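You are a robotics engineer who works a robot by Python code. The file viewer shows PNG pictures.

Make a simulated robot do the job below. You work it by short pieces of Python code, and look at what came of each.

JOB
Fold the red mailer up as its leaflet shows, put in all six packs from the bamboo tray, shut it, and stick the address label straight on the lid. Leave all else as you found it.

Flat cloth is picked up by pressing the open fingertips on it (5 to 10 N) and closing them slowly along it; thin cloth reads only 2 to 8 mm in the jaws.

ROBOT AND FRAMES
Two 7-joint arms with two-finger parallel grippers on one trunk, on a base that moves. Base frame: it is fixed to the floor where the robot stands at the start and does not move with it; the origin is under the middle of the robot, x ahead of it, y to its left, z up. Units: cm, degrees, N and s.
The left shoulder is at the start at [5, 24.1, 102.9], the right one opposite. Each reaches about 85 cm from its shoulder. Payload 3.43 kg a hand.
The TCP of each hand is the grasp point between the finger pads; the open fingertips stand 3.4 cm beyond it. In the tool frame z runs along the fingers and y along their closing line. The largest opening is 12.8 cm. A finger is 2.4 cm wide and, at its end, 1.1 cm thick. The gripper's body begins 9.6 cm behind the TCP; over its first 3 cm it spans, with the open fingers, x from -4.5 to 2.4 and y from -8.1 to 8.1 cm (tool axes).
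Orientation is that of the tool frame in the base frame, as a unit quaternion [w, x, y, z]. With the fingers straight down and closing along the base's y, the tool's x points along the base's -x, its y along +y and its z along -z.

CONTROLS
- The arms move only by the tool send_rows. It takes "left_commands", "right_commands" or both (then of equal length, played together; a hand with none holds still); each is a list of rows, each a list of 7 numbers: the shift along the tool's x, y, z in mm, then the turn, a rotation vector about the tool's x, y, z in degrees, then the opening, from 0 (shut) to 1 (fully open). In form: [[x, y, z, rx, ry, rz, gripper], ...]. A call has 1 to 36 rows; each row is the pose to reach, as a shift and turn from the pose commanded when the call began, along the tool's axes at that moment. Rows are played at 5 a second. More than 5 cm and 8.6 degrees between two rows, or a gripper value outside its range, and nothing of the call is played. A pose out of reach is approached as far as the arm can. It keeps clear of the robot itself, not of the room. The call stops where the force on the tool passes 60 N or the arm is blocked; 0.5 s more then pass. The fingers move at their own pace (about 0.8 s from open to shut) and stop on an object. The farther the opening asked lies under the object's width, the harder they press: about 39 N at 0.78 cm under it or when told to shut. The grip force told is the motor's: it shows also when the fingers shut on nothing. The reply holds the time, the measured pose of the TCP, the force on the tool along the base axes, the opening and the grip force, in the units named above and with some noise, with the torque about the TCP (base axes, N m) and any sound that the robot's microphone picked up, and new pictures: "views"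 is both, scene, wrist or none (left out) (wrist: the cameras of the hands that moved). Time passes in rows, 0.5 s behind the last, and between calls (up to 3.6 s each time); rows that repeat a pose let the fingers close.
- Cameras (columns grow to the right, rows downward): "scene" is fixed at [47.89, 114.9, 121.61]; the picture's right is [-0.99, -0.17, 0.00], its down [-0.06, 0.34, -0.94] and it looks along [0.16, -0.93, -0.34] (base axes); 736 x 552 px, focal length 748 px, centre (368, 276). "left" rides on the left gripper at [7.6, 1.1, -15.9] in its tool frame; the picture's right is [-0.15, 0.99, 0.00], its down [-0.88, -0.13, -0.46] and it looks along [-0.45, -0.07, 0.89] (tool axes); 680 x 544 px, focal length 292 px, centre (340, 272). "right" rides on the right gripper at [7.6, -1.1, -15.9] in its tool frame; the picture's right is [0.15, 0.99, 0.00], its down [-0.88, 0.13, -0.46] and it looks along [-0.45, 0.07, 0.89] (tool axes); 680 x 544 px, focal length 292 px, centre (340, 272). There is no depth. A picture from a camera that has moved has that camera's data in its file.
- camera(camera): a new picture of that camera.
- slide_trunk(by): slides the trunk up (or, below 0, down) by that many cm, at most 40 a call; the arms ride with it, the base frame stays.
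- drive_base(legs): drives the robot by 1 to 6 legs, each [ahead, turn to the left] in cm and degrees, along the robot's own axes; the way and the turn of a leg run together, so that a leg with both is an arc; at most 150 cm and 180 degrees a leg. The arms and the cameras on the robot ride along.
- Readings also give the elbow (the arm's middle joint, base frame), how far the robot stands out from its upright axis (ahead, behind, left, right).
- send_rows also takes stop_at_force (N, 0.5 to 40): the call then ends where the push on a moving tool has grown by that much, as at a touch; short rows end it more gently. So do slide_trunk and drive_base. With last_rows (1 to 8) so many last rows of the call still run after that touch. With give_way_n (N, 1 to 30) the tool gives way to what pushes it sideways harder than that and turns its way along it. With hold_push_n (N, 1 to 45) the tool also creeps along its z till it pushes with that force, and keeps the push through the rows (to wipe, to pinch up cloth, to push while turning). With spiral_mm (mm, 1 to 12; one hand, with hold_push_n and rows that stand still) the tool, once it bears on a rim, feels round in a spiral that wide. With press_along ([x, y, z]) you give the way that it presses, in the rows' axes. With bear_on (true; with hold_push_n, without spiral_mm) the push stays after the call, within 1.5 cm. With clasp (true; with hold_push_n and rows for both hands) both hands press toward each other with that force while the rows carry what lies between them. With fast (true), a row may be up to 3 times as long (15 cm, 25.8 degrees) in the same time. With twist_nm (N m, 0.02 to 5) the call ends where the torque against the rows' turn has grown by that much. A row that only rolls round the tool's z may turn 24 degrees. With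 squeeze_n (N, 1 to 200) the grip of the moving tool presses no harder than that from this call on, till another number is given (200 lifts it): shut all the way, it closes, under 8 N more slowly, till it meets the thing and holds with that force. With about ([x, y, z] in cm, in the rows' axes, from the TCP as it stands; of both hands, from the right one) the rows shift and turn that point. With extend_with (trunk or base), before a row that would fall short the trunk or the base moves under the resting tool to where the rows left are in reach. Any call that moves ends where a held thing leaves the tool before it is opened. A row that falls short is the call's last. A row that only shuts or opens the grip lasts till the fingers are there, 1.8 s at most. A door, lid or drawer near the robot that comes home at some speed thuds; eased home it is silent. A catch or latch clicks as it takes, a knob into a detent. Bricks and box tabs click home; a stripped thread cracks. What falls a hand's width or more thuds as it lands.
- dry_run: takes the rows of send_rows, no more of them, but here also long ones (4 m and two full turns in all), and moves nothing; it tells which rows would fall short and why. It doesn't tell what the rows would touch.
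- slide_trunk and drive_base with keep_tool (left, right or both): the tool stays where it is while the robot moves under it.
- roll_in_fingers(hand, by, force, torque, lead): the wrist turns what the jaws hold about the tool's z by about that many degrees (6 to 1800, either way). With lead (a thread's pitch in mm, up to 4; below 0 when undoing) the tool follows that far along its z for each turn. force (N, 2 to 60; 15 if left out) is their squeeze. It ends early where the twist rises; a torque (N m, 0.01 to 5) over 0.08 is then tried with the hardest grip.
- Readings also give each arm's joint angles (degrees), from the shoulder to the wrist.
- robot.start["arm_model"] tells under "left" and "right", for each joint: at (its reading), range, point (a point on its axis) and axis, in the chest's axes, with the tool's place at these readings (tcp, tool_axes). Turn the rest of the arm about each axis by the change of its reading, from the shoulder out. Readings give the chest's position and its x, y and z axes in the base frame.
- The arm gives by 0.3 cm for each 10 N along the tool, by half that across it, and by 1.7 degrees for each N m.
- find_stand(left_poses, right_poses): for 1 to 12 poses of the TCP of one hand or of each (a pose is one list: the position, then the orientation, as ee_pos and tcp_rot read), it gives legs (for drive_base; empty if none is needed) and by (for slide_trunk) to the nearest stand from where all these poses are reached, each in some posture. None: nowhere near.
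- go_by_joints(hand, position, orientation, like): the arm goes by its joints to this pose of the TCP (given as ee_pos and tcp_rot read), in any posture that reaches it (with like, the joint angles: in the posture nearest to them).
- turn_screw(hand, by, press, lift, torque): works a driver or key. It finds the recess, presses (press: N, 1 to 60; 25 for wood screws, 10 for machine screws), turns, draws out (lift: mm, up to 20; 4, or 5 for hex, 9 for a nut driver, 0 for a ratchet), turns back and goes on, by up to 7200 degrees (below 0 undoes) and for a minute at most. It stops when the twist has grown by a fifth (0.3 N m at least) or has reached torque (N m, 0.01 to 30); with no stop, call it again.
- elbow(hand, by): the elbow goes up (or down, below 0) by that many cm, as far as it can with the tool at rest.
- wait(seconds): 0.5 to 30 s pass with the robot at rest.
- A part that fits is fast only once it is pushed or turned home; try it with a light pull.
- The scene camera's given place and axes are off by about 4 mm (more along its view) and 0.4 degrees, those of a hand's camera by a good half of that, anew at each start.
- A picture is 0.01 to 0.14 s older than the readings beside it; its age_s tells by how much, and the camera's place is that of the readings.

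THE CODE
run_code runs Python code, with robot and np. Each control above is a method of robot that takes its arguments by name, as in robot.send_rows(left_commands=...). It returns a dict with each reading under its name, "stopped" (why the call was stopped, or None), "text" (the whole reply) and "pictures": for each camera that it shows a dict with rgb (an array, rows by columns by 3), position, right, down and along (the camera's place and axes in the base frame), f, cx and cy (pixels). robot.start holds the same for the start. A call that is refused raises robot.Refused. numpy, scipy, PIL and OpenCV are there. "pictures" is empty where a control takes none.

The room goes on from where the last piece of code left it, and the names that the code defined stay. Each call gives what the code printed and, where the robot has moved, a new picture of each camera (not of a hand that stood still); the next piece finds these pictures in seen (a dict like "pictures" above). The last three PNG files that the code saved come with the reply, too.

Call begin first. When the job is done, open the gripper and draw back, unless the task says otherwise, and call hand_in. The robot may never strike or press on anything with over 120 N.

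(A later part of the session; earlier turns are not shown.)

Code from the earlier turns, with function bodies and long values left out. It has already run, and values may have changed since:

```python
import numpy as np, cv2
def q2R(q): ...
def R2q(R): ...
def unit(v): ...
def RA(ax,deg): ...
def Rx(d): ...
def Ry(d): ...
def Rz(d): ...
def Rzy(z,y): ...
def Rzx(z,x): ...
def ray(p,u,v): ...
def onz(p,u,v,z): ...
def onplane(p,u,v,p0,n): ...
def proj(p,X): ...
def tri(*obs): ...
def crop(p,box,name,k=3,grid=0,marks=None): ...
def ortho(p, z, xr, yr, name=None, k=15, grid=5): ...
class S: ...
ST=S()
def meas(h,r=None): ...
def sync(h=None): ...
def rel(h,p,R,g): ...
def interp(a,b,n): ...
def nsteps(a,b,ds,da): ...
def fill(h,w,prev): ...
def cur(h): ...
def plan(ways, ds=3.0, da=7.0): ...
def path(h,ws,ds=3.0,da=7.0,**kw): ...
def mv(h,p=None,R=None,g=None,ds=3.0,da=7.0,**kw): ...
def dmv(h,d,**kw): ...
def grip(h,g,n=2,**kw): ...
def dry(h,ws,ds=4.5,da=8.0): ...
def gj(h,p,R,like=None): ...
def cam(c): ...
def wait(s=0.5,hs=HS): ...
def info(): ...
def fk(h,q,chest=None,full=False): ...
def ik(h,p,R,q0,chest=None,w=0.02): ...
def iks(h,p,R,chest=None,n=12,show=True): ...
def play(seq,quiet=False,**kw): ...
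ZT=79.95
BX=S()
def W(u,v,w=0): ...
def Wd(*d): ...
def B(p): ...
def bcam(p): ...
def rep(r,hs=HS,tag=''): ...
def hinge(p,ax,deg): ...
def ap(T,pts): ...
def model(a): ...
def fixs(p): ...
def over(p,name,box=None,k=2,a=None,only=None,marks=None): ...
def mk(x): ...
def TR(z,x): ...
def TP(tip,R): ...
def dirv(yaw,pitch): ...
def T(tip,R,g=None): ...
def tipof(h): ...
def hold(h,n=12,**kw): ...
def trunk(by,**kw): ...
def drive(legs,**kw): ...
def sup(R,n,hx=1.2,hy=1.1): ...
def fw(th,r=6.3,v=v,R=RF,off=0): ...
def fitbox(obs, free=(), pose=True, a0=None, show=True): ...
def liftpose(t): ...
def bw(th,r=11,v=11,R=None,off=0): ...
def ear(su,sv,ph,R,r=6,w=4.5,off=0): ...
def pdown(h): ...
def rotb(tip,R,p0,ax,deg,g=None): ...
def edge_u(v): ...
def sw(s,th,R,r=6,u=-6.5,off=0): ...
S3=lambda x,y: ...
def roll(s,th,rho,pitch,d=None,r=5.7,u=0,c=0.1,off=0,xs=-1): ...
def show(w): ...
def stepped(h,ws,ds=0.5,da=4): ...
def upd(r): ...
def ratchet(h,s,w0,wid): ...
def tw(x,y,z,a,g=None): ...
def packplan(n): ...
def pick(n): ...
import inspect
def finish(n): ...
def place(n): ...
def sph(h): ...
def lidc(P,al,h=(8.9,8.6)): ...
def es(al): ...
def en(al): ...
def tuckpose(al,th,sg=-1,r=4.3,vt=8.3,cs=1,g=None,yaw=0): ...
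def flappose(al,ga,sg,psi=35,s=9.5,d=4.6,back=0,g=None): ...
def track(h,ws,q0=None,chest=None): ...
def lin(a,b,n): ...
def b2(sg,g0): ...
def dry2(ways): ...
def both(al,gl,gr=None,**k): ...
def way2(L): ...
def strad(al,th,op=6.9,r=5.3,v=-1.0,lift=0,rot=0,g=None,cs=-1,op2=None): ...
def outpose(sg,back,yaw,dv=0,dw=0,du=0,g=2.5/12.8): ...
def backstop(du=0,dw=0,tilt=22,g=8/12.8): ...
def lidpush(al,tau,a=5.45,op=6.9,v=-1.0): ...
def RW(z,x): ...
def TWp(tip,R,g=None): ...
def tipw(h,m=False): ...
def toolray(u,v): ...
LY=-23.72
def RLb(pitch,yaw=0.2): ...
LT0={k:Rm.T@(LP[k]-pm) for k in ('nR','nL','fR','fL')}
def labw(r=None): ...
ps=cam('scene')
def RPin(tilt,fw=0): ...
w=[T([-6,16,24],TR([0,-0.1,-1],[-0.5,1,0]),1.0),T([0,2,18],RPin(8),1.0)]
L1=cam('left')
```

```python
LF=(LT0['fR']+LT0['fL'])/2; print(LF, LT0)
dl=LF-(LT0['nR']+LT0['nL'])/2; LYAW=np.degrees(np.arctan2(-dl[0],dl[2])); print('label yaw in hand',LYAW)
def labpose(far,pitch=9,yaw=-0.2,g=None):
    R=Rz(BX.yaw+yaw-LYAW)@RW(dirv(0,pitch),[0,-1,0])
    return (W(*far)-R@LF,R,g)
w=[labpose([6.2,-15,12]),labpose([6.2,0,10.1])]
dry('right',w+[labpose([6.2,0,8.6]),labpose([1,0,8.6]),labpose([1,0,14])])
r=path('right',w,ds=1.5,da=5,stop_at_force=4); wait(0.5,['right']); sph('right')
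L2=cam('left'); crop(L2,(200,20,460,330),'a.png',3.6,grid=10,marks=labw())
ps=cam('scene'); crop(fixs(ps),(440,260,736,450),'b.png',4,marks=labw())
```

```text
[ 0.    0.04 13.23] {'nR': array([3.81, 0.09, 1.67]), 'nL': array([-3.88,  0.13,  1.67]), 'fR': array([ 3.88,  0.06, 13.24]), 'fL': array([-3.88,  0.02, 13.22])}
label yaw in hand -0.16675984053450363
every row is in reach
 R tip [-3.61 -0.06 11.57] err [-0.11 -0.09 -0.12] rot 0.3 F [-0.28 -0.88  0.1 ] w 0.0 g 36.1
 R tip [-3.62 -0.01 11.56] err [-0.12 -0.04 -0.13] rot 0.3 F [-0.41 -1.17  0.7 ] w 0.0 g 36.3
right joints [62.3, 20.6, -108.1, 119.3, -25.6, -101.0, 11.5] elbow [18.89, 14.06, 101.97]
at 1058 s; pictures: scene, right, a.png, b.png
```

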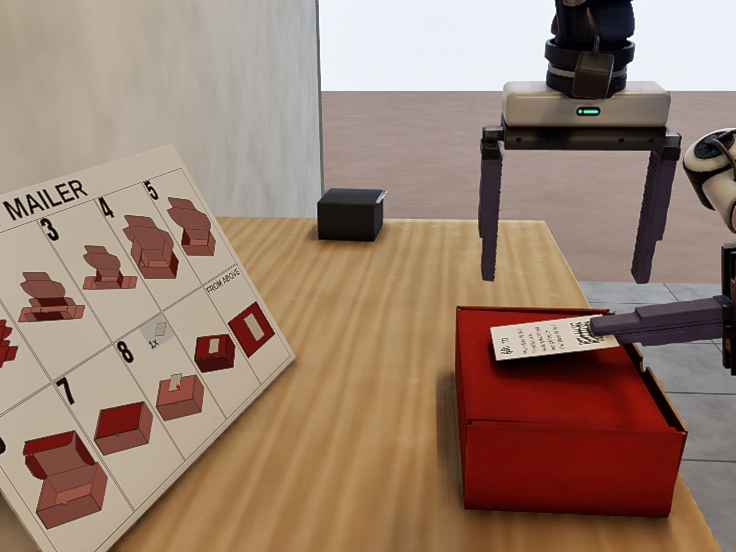

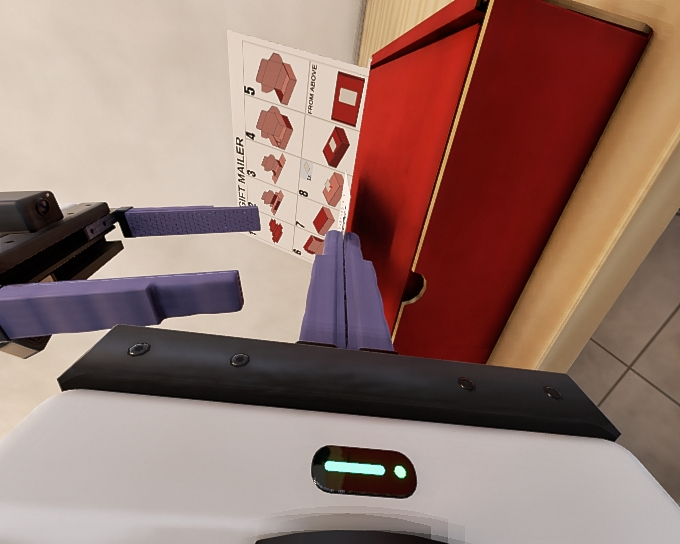

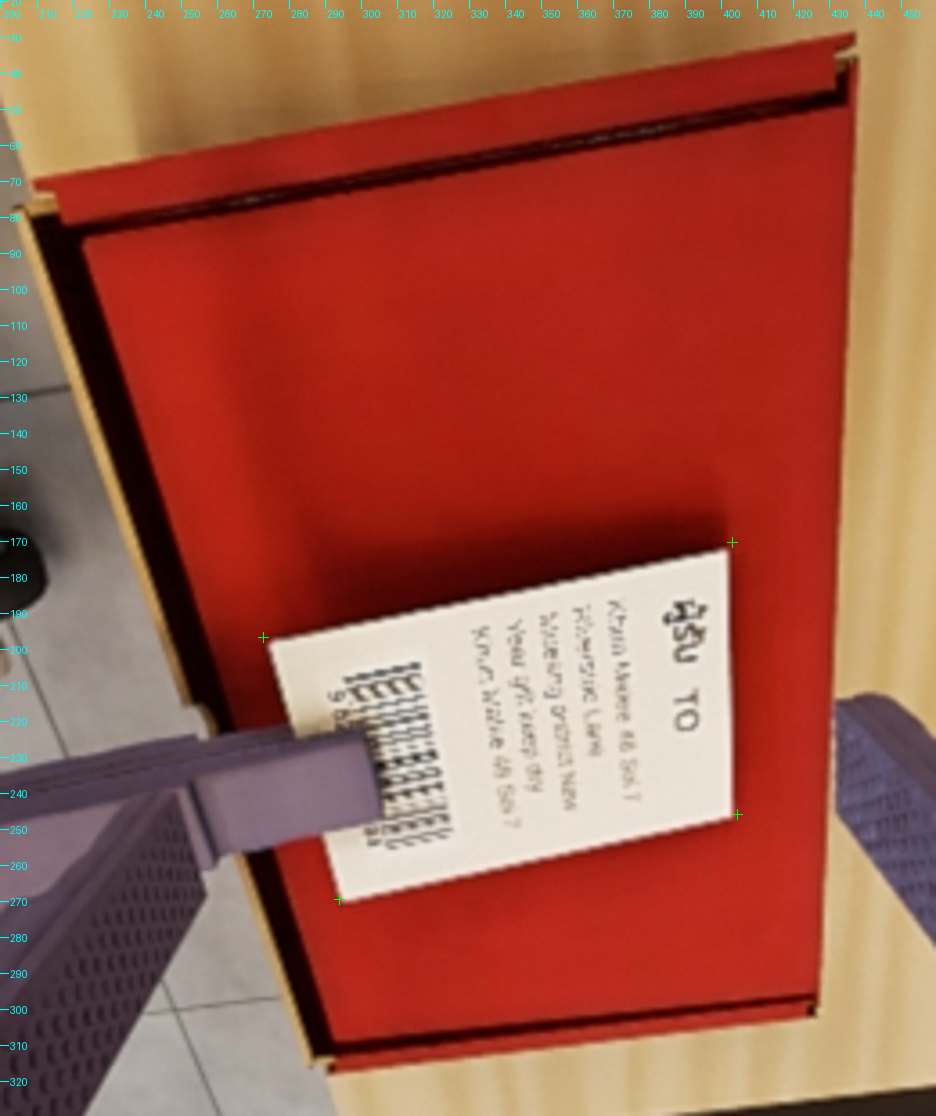

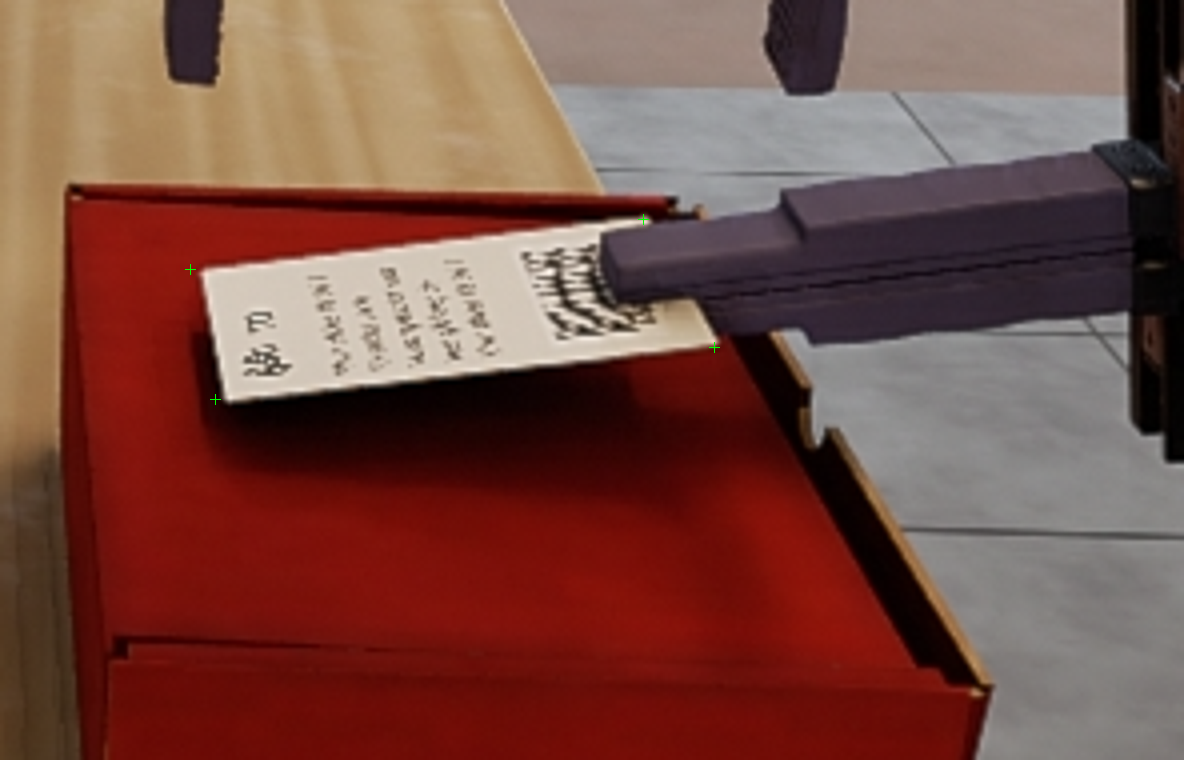

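```python
lw=dict(zip(('nR','nL','fL','fR'),labw()))
px={'nL':(274.4,198.1),'fL':(401.9,171.9),'fR':(403.6,246.7),'nR':(295.3,270.6)}
Pm={k:B(onz(L2,*px[k],lw[k][2])) for k in px}
for k in Pm: print(k,Pm[k].round(2),B(lw[k]).round(2))
def yawof(a,b): d=b-a; return np.degrees(np.arctan2(d[1],d[0]))
print('label yaw L,R',yawof(Pm['nL'],Pm['fL']),yawof(Pm['nR'],Pm['fR']),'ends',yawof(Pm['nR'],Pm['nL'])-90,yawof(Pm['fR'],Pm['fL'])-90)
lid={'FL':(223.3,86.7,8.05),'BL':(437.5,49.2,8.7),'FR':(292.8,309.4,8.05),'BR':(427.2,295.6,8.7)}
Lm={k:B(onz(L2,u,v,ZT+w_)) for k,(u,v,w_) in lid.items()}
for k in Lm: print(k,Lm[k].round(2))
print('lid yaw',yawof(Lm['FL'],Lm['BL']),yawof(Lm['FR'],Lm['BR']),yawof(Lm['FR'],Lm['FL'])-90,yawof(Lm['BR'],Lm['BL'])-90, 'centre',np.mean(list(Lm.values()),0).round(2))
crop(cam('right'),(240,20,380,270),'c.png',5)
```

```text
nL [-5.28  3.76 11.71] [-5.36  3.86 11.71]
fL [ 5.93  3.82 10.04] [ 6.07  3.89 10.04]
fR [ 5.96 -3.89  9.98] [ 6.1  -3.87  9.98]
nR [-5.26 -3.92 11.72] [-5.33 -3.82 11.72]
label yaw L,R 0.30952840771103823 0.16399618629790194 ends 0.20443053025729796 0.18737231490457873
FL [-7.78 12.09  8.05]
BL [ 9.01 12.09  8.7 ]
FR [ -7.92 -12.22   8.05]
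BR [  8.94 -12.08   8.7 ]
lid yaw -0.022036026855050895 0.4855871529662149 -0.3318875114843962 -0.18104684783871505 centre [ 0.56 -0.03  8.37]
at 1058 s; pictures: c.png
```

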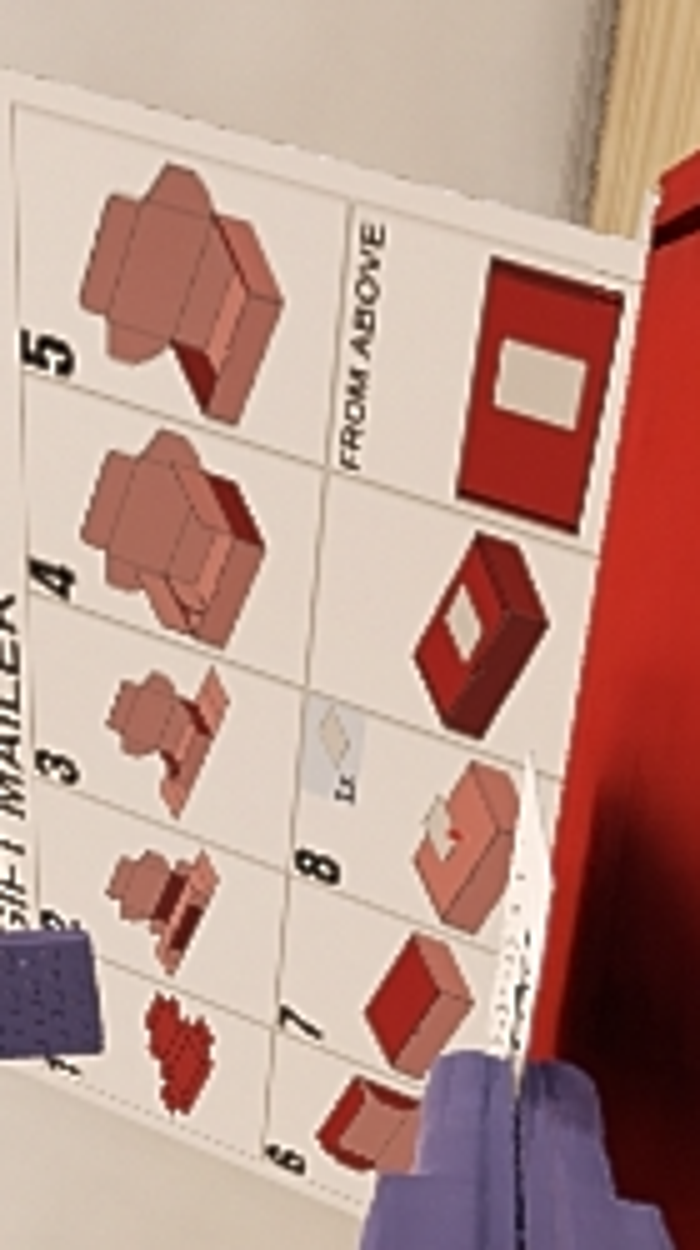

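```python
r=path('right',[labpose([6.42,0.02,9.4],yaw=-0.5)],ds=0.3,stop_at_force=2.5)
r=path('right',[labpose([6.42,0.02,8.78],yaw=-0.5)],ds=0.12,stop_at_force=2.5); wait(0.5,['right'])
print([B(x).round(2) for x in labw()])
RPN=RPin(22)
w=[T([3,0,16],RPN,0),T([5.7,-1.1,11],RPN,0)]
dry('left',w+[T([5.7,-1.1,8.8],RPN,0)])
L3=cam('left'); crop(L3,(200,20,460,330),'a.png',3.6,grid=10,marks=labw())
ps=cam('scene'); crop(fixs(ps),(440,260,736,450),'b.png',4)
```

```text
R tip [-3.38  0.1  10.79] err [-0.1   0.02 -0.19] rot 0.1 F [0.27 0.78 0.4 ] w 0.0 g 36.3
 R tip [-3.41  0.29 10.1 ] err [-0.15  0.2  -0.26] rot 0.2 F [0.82 0.22 1.4 ] w 0.0 g 36.2
 R tip [-3.4   0.27 10.11] err [-0.14  0.19 -0.25] rot 0.1 F [ 0.4  -0.04  0.4 ] w 0.0 g 36.8
[array([-5.15, -3.53, 10.28]), array([-5.11,  4.16, 10.26]), array([6.32, 4.09, 8.56]), array([ 6.28, -3.67,  8.52])]
every row is in reach
at 1062 s; pictures: scene, right, a.png, b.png
```

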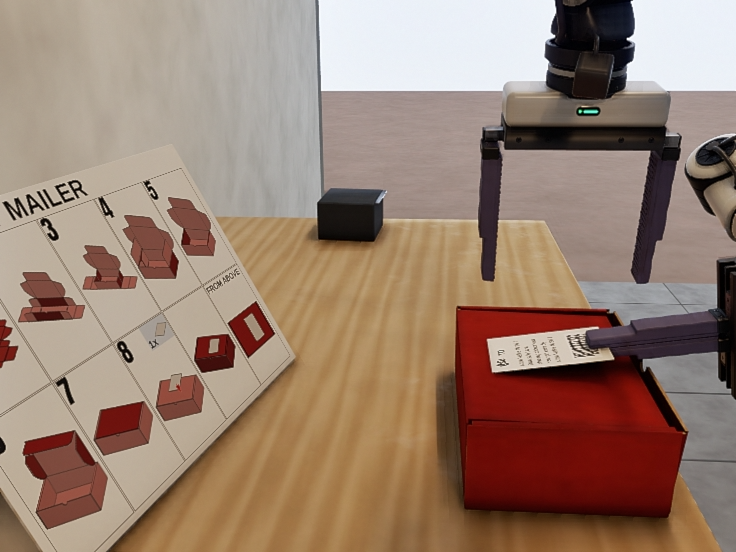

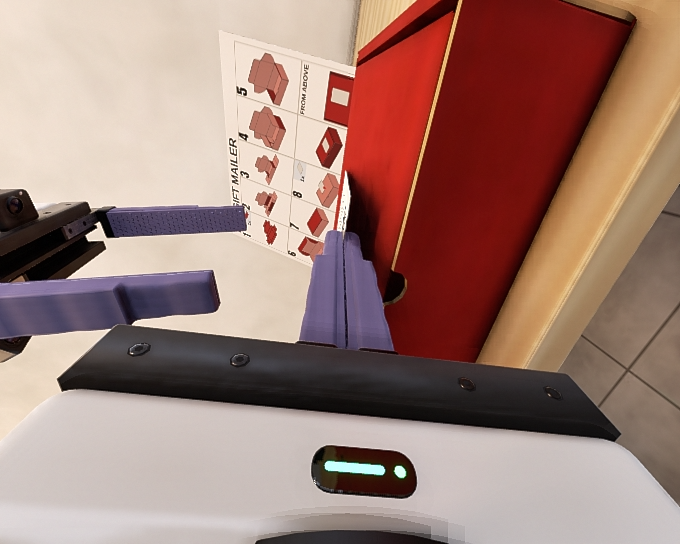

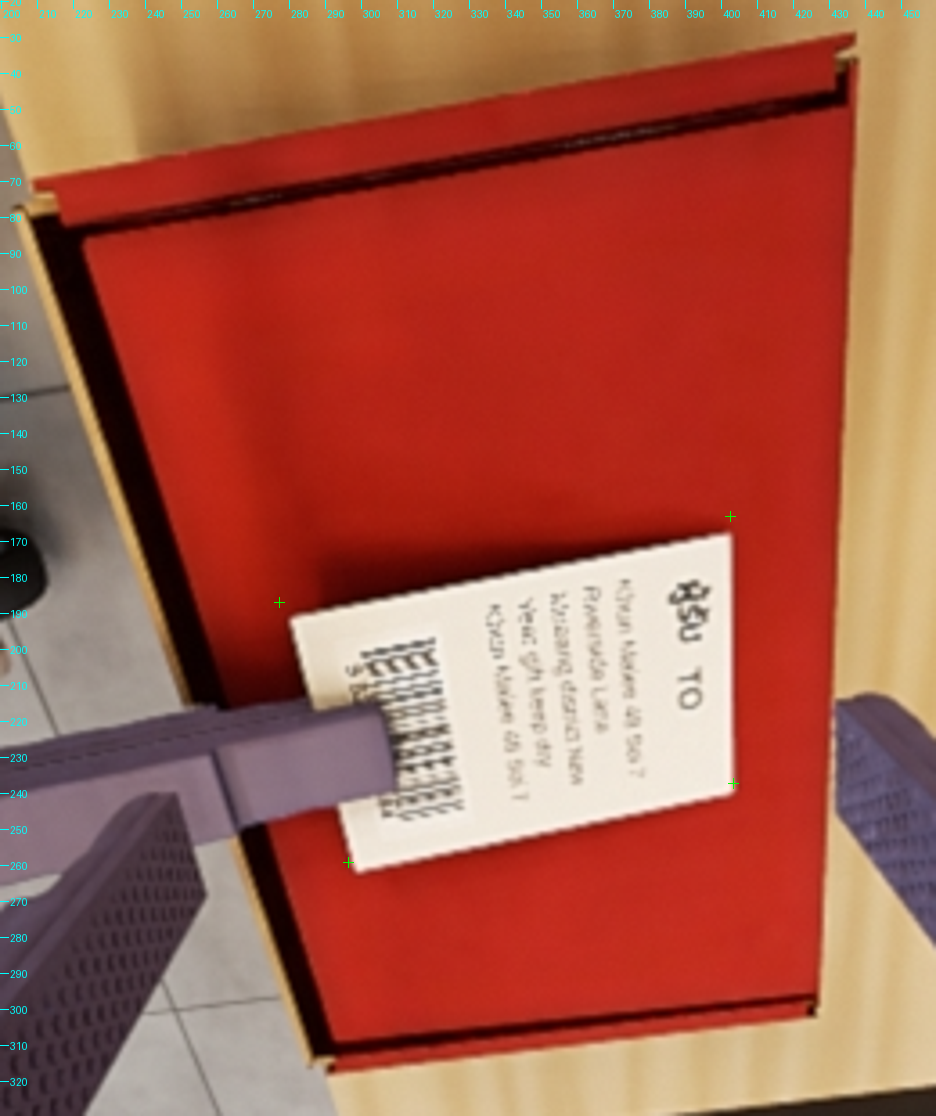

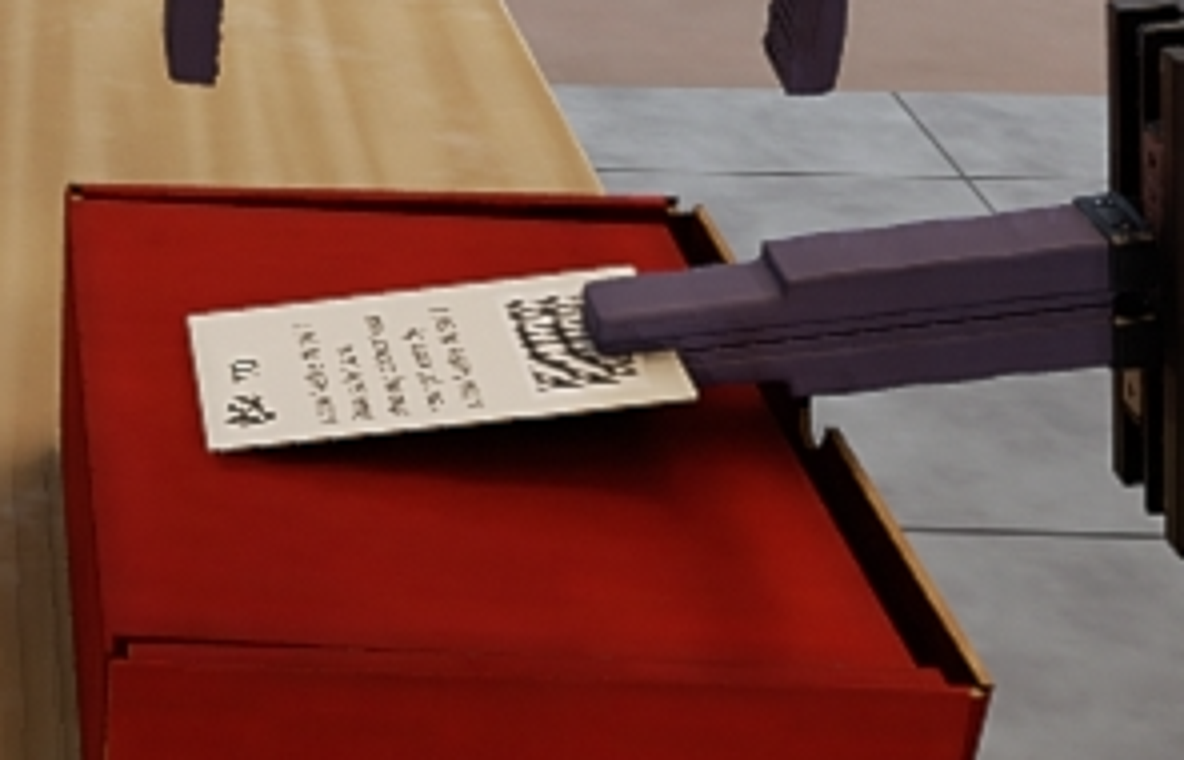

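```python
r=grip('left',0,4,squeeze_n=200)
r=path('left',w,ds=1.5,da=5,stop_at_force=3)
if not r['bad']:
    r=path('left',[T([5.7,-1.1,8.9],RPN,0)],ds=0.12,stop_at_force=2.5); wait(0.5)
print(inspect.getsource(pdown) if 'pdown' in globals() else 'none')
pl=cam('left'); crop(pl,(170,100,510,360),'a.png',3.2)
ps=cam('scene'); crop(fixs(ps),(440,260,736,450),'b.png',4)
```

```text
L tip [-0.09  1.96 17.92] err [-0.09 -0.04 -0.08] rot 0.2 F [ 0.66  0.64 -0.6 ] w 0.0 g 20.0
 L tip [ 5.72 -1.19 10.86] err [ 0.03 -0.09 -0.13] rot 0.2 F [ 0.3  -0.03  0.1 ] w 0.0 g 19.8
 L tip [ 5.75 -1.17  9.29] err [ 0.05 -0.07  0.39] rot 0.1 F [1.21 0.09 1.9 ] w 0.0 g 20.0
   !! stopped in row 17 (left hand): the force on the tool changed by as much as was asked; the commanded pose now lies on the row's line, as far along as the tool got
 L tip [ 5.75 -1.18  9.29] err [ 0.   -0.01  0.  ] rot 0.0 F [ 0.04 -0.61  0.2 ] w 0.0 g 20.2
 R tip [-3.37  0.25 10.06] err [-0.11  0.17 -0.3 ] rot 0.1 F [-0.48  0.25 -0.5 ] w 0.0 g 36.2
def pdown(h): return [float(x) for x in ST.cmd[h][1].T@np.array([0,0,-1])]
at 1073 s; pictures: scene, left, a.png, b.png
```

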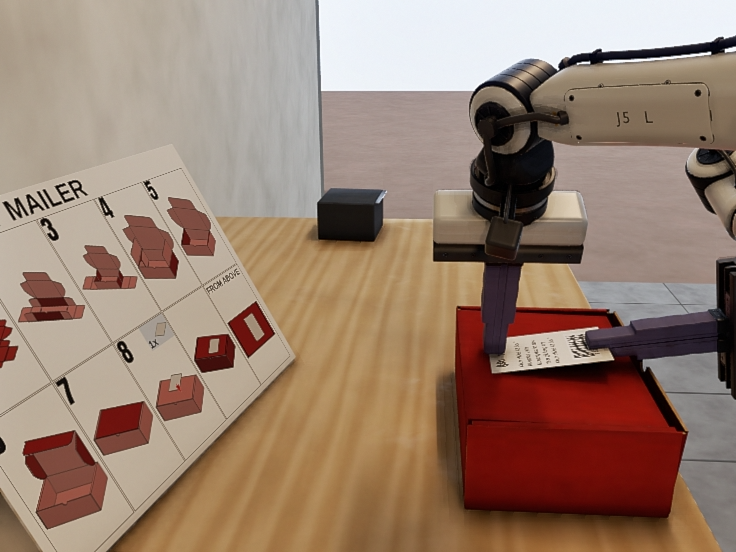

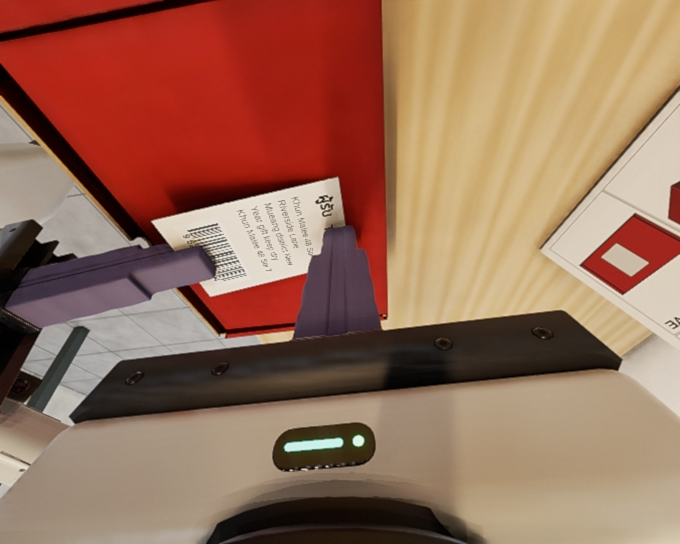

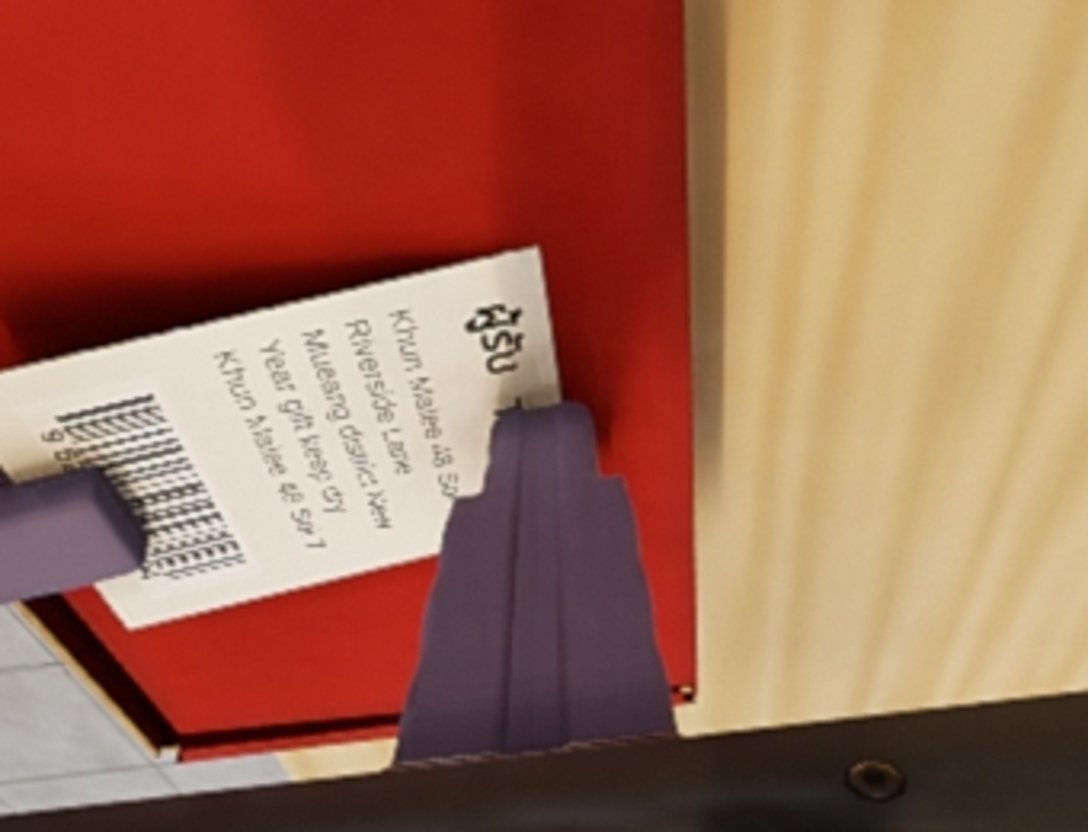

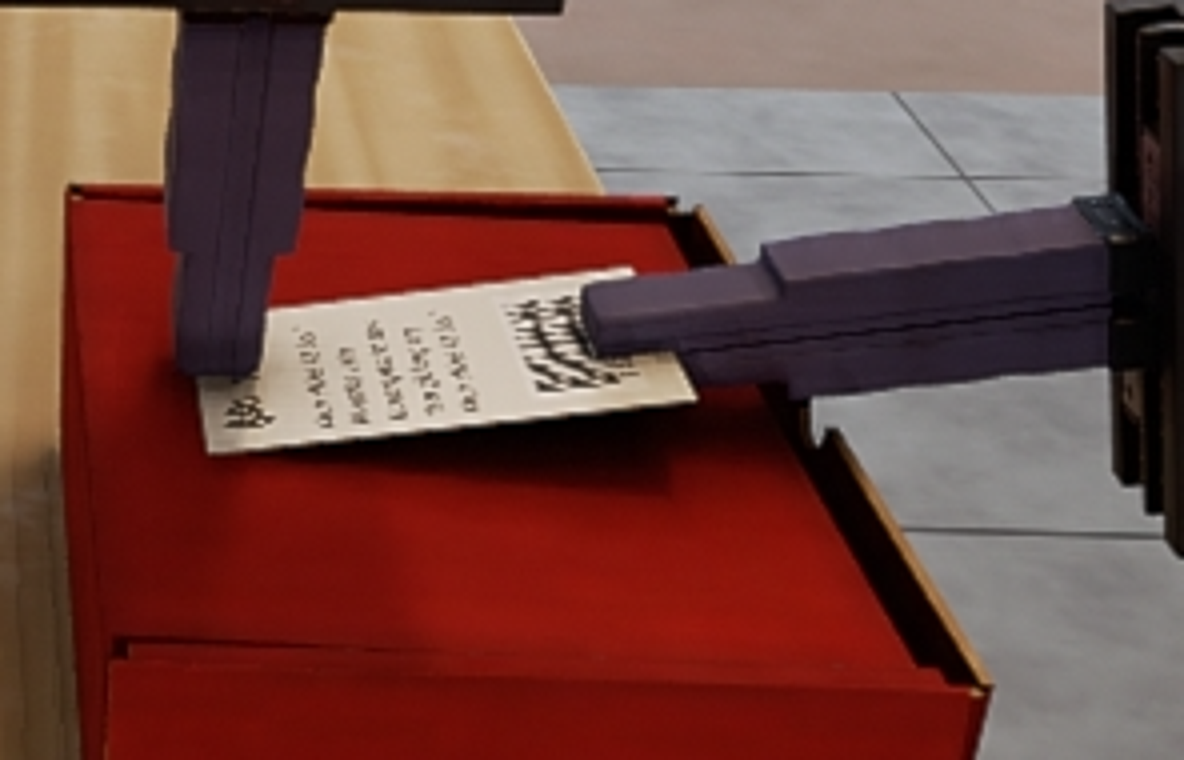

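```python
r=hold('left',4,press_along=pdown('left'))
r=grip('right',0.8/12.8,5); wait(0.5)
pl=cam('left'); crop(pl,(120,100,460,360),'a.png',3.2)
p,R=ST.cmd['right']
r=path('right',[(p-R[:,2]*1.0,R,None),(p-R[:,2]*3.5+[0,0,0.1],R,None)],ds=0.2,stop_at_force=4); wait(1.0)
pl=cam('left'); crop(pl,(120,100,460,360),'c.png',3.2)
ps=cam('scene'); crop(fixs(ps),(440,260,736,450),'b.png',4)
```

```text
L tip [ 5.72 -1.15  9.26] err [-0.03  0.03 -0.03] rot 0.1 F [0.76 0.63 3.5 ] w 0.0 g 20.1
 R tip [-3.39  0.25 10.05] err [-0.13  0.17 -0.3 ] rot 0.2 F [ 0.23  0.28 -0.8 ] w 0.79 g 0.3
 L tip [ 5.72 -1.14  9.23] err [ 0.    0.   -0.03] rot 0.1 F [ 0.29 -0.13  3.2 ] w 0.0 g 19.7
 R tip [-3.39  0.25 10.05] err [-0.13  0.17 -0.3 ] rot 0.2 F [-0.49 -0.96  1.  ] w 0.79 g 0.4
 R tip [-6.93  0.2  10.68] err [-0.2   0.08 -0.32] rot 0.1 F [-0.7   0.06 -0.3 ] w 0.78 g 0.1
 L tip [ 5.69 -1.08  9.09] err [-0.04  0.04 -0.16] rot 0.4 F [-0.31 -0.07  3.1 ] w 0.0 g 20.3
 R tip [-6.9   0.19 10.68] err [-0.17  0.08 -0.32] rot 0.2 F [ 0.39 -0.14 -0.3 ] w 0.78 g 0.0
at 1082 s; pictures: scene, right, a.png, c.png, b.png
```

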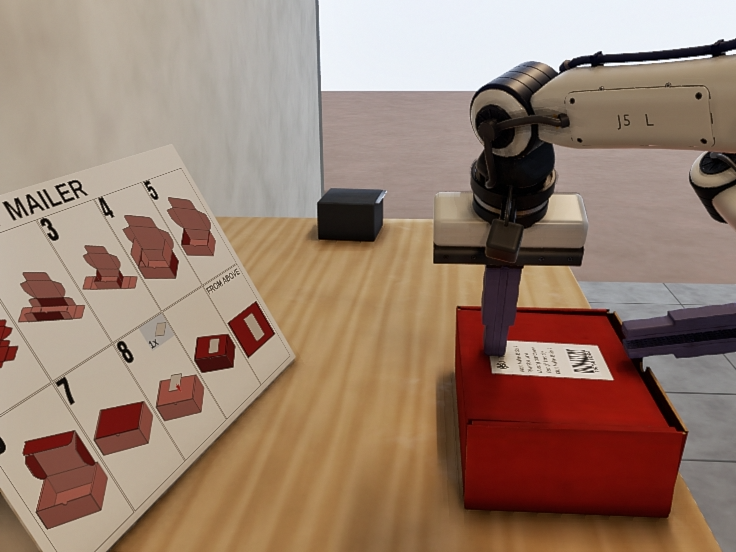

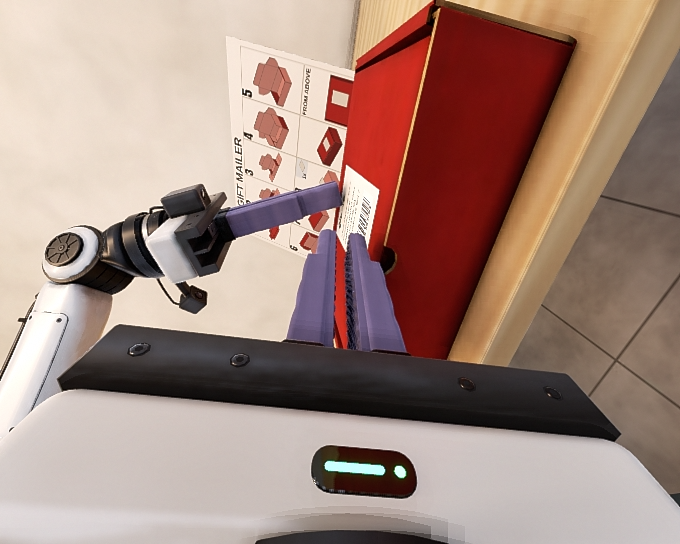

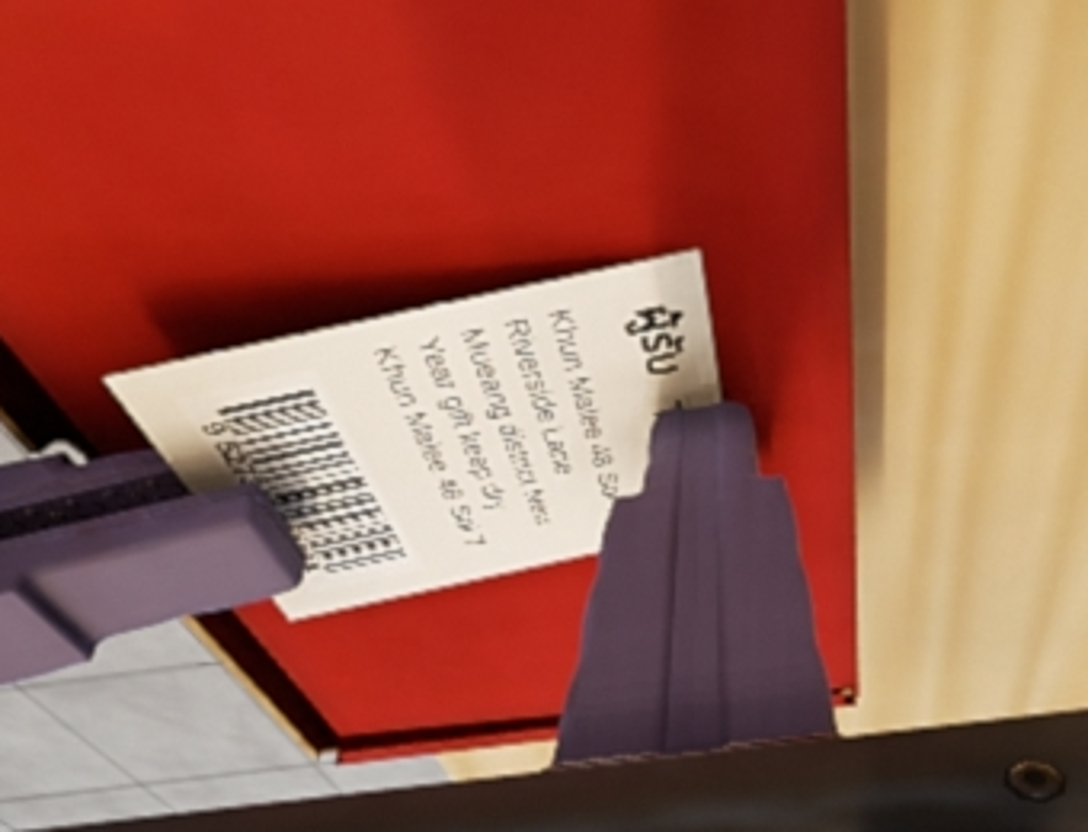

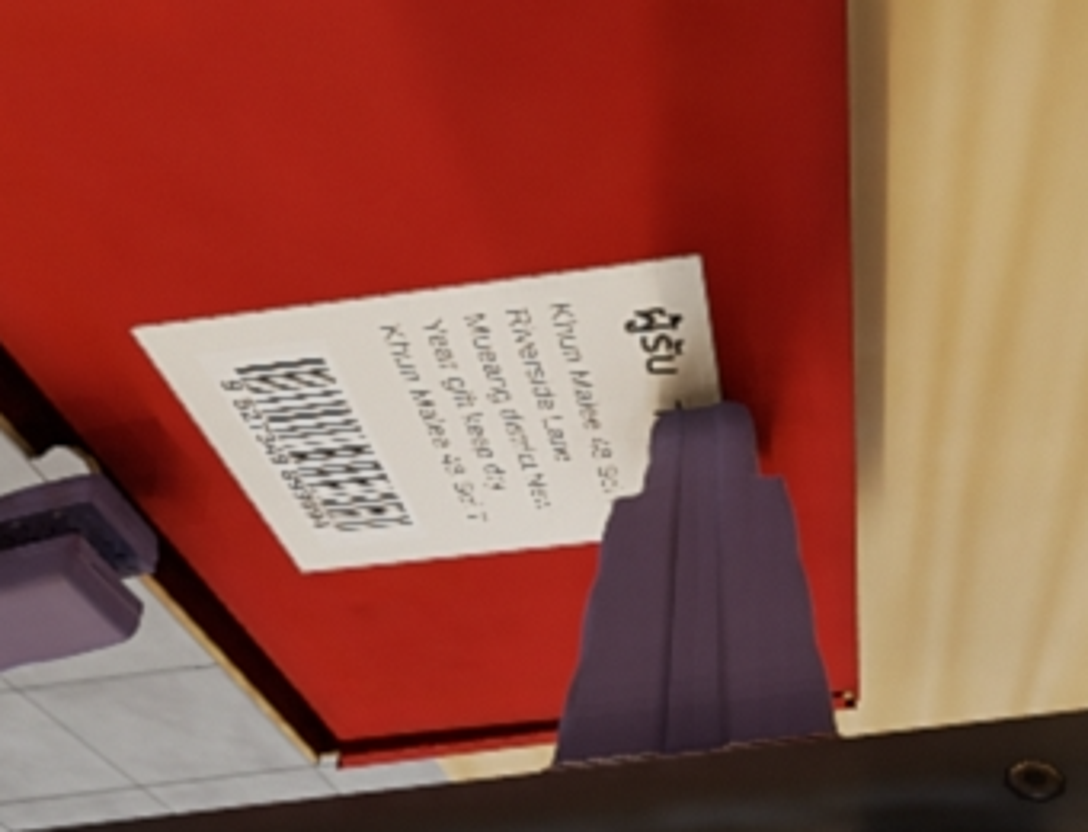

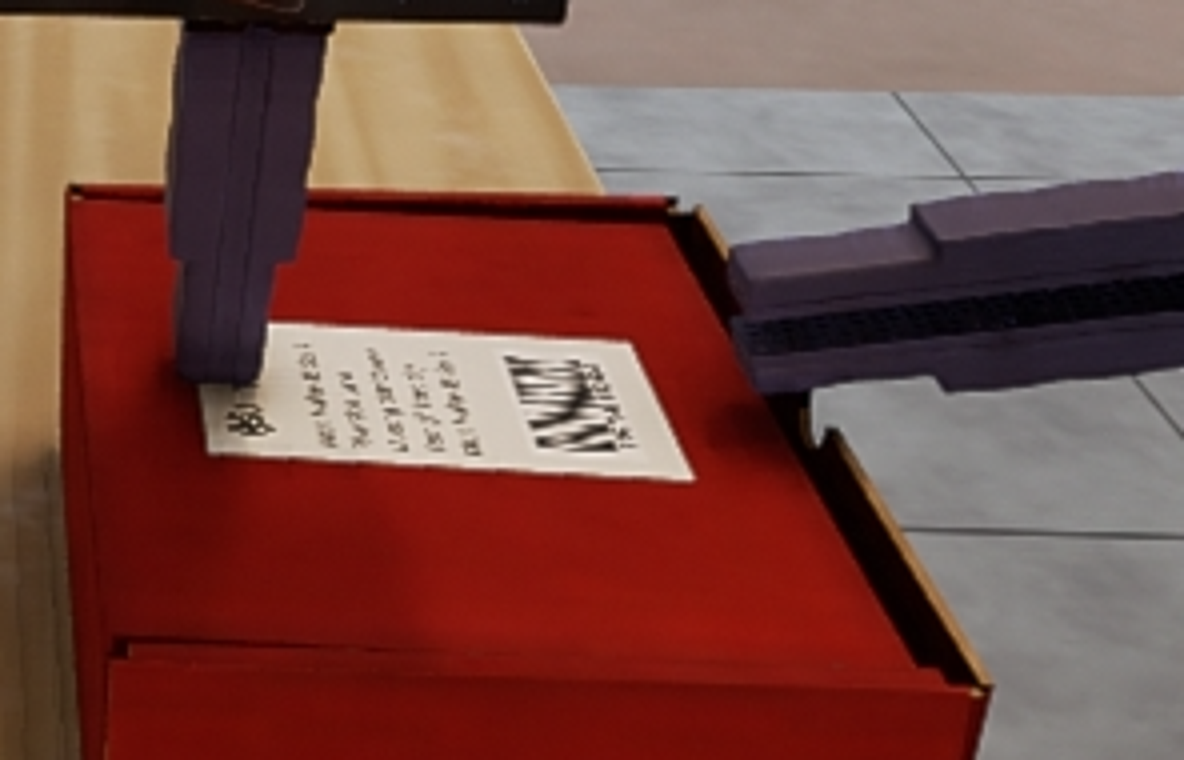

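```python
p,R=ST.cmd['right']
w=[(p+[0,0,3],R,None),T([-4,-16,18],TR(dirv(0,25),[0,-1,0])),T([-4,-26,20],TR(dirv(0,60),[0,-1,0]),0.5)]
dry('right',w); r=path('right',w,ds=2,da=7,stop_at_force=5)
sync('left'); r=dmv('left',[0,0,2],ds=0.5)
r=path('left',[T([2,1,15],RPin(15),0),T([0,-4,19],RPin(12),1.0)],ds=2,da=6)
L4=cam('left')
def lidortho(p,name,k=36):
    # view in the lid's own plane
    q=bcam(p); Rl=RA([0,1,0],-2.2); o=np.array([9.05,0,8.7]); qq=dict(q); qq['position']=Rl.T@(q['position']-o)+o
    for k_ in ('right','down','along'): qq[k_]=Rl.T@q[k_]
    return ortho(qq,8.7,(-12,12),(-16,16),name,k=k,grid=2),qq
im,qq=lidortho(L4,'a.png')
```

```text
every row is in reach
 R tip [ -4.14 -25.8   19.93] err [-0.16  0.18 -0.07] rot 0.2 F [ 0.1  -0.01 -0.2 ] w 6.43 g 0.0
 L tip [ 5.64 -1.04 10.99] err [-0.04  0.04 -0.1 ] rot 0.2 F [ 0.15  0.49 -0.1 ] w 0.0 g 19.0
 L tip [ 0.02 -3.9  18.85] err [ 0.02  0.11 -0.16] rot 0.2 F [0.05 0.5  0.2 ] w 12.79 g 0.0
at 1098 s; pictures: scene, right, left, a.png
```

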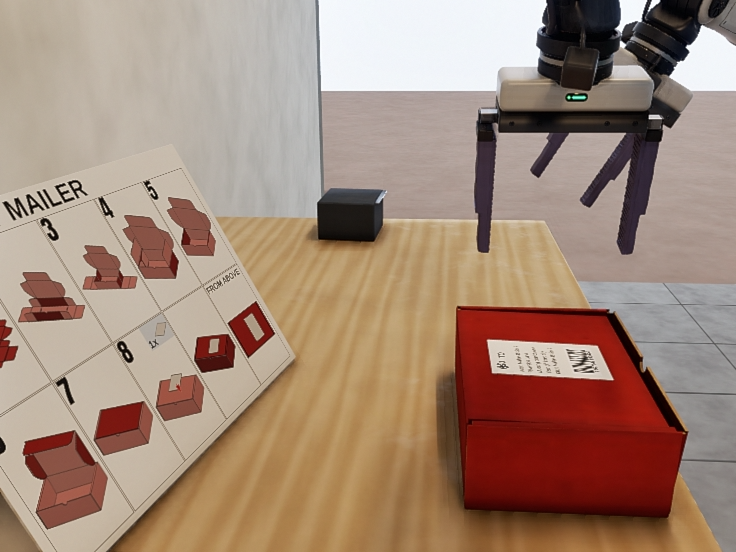

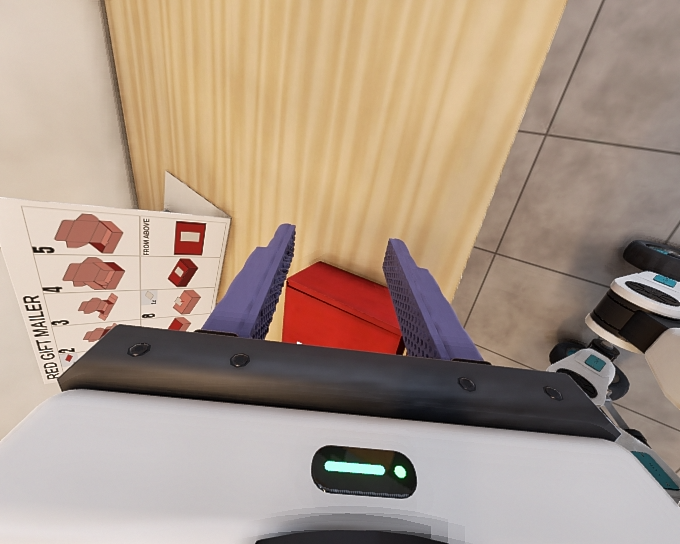

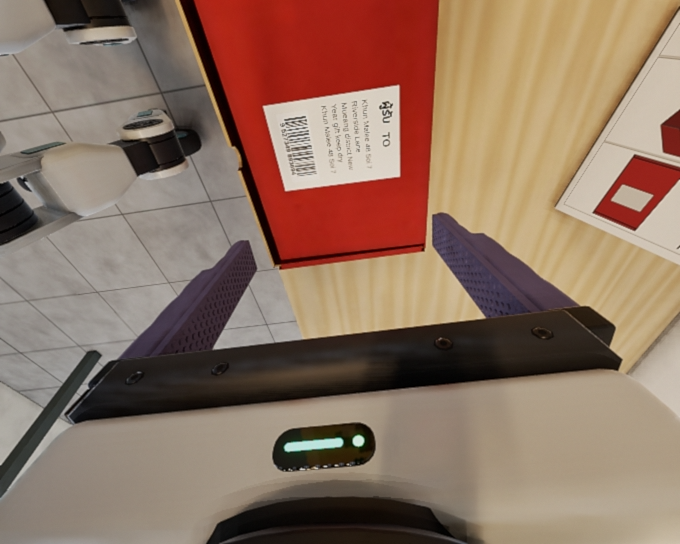

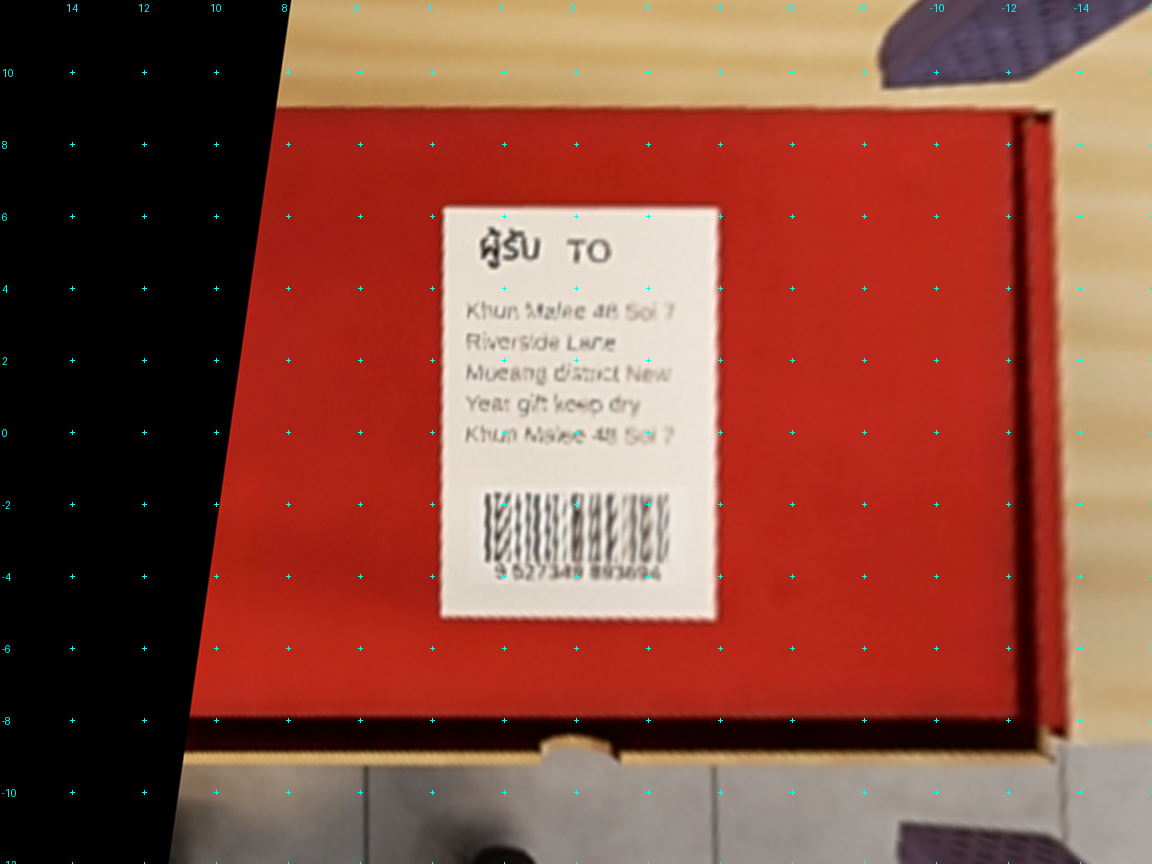

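```python
RPN=RPin(20)
def lidw(u): return 8.7-(9.05-u)*np.tan(np.radians(2.2))
def press(u,v,n=10):
    tv=v-1.13; h0=lidw(u)+0.45
    r=path('left',[T([u,tv,h0+1.5],RPN,0)],ds=1.5,da=6,stop_at_force=4)
    if r['bad']: return False
    r=path('left',[T([u,tv,h0-0.4],RPN,0)],ds=0.15,stop_at_force=3)
    r=upd(robot.send_rows(left_commands=[[0,0,0,0,0,0,0]]*12,hold_push_n=n,press_along=pdown('left'))); rep(r,['left']); print('    mean',r.get('left_mean force')); sync('left')
    r=path('left',[T([u,tv,h0+1.5],RPN,0)],ds=0.5,quiet=True); return True
grip('left',0,5)
path('left',[T([0.5,-1.1,13],RPN,0)],ds=2,da=6)
for u,v in ((0.5,0),(4.7,2.4),(4.7,-2.4),(-3.6,-2.4),(-3.6,2.4)):
    if not press(u,v): break
pl=cam('left'); crop(pl,(120,60,520,360),'c.png',2.8)
ps=cam('scene'); crop(fixs(ps),(440,260,736,530),'b.png',3.6)
```

```text
L tip [ 0.05 -3.91 18.83] err [ 0.05  0.1  -0.18] rot 0.2 F [0.24 0.38 0.8 ] w 0.02 g 29.4
 L tip [ 0.48 -1.1  12.75] err [-0.02  0.01 -0.25] rot 0.2 F [ 0.59  0.95 -0.2 ] w 0.02 g 28.3
 L tip [ 0.35 -1.21 10.14] err [-0.13 -0.08 -0.19] rot 0.4 F [0.06 0.7  0.1 ] w 0.02 g 29.4
 L tip [ 0.49 -1.26  8.96] err [ 0.01 -0.11  0.53] rot 0.4 F [ 0.36  0.67 -0.1 ] w 0.02 g 29.2
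   !! stopped in row 11 (left hand): the force on the tool changed by as much as was asked; the commanded pose now lies on the row's line, as far along as the tool got
 L tip [ 0.49 -1.26  8.92] err [-0.01  0.   -0.04] rot 0.3 F [-0.67  2.57 10.1 ] w 0.02 g 28.6
    mean [-1.44, 1.56, 9.05]
 L tip [4.49 1.35 9.69] err [-0.2   0.04 -0.79] rot 0.4 F [ 0.08 -0.21  0.2 ] w 0.02 g 28.9
 L tip [4.65 1.41 9.13] err [-0.06  0.12  0.55] rot 0.3 F [ 0.5  -0.05  0.  ] w 0.02 g 29.0
   !! stopped in row 8 (left hand): the force on the tool changed by as much as was asked; the commanded pose now lies on the row's line, as far along as the tool got
 L tip [4.61 1.37 8.98] err [-0.03 -0.04 -0.15] rot 0.2 F [-0.94  0.69 10.2 ] w 0.02 g 29.6
    mean [-1.39, 1.35, 9.11]
 L tip [ 4.84 -3.4   9.56] err [ 0.14  0.15 -0.93] rot 0.4 F [-0.53  0.75  0.1 ] w 0.02 g 28.9
 L tip [ 4.84 -3.33  9.03] err [0.13 0.22 0.44] rot 0.4 F [-0.54 -0.45  0.1 ] w 0.02 g 28.6
   !! stopped in row 7 (left hand): the force on the tool changed by as much as was asked; the commanded pose now lies on the row's line, as far along as the tool got
 L tip [ 4.83 -3.34  8.98] err [-0.01  0.   -0.05] rot 0.3 F [-0.68  1.37  9.8 ] w 0.02 g 28.9
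    mean [-1.12, 0.85, 8.91]
 L tip [-3.78 -3.88  9.57] err [-0.16 -0.36 -0.59] rot 0.3 F [ 0.04 -0.61  0.2 ] w 0.02 g 28.8
 L tip [-3.73 -3.75  8.76] err [-0.13 -0.23  0.5 ] rot 0.3 F [ 0.38 -0.24 -0.1 ] w 0.02 g 29.1
   !! stopped in row 9 (left hand): the force on the tool changed by as much as was asked; the commanded pose now lies on the row's line, as far along as the tool got
 L tip [-3.73 -3.75  8.72] err [ 0.    0.   -0.05] rot 0.1 F [-0.24  2.83 10.2 ] w 0.02 g 28.8
    mean [-1.3, 1.89, 9.37]
 L tip [-3.62  1.28  9.72] err [-0.02 -0.01 -0.44] rot 0.4 F [0.05 0.5  0.7 ] w 0.02 g 29.0
 L tip [-3.61  1.39  8.66] err [-0.02  0.1   0.4 ] rot 0.5 F [-0.06  0.41  0.8 ] w 0.02 g 29.2
   !! stopped in row 9 (left hand): the force on the tool changed by as much as was asked; the commanded pose now lies on the row's line, as far along as the tool got
 L tip [-3.61  1.39  8.62] err [-0.01  0.   -0.04] rot 0.3 F [-1.16  2.62 10.  ] w 0.02 g 28.7
    mean [-1.28, 1.42, 9.32]
at 1144 s; pictures: scene, left, c.png, b.png
```

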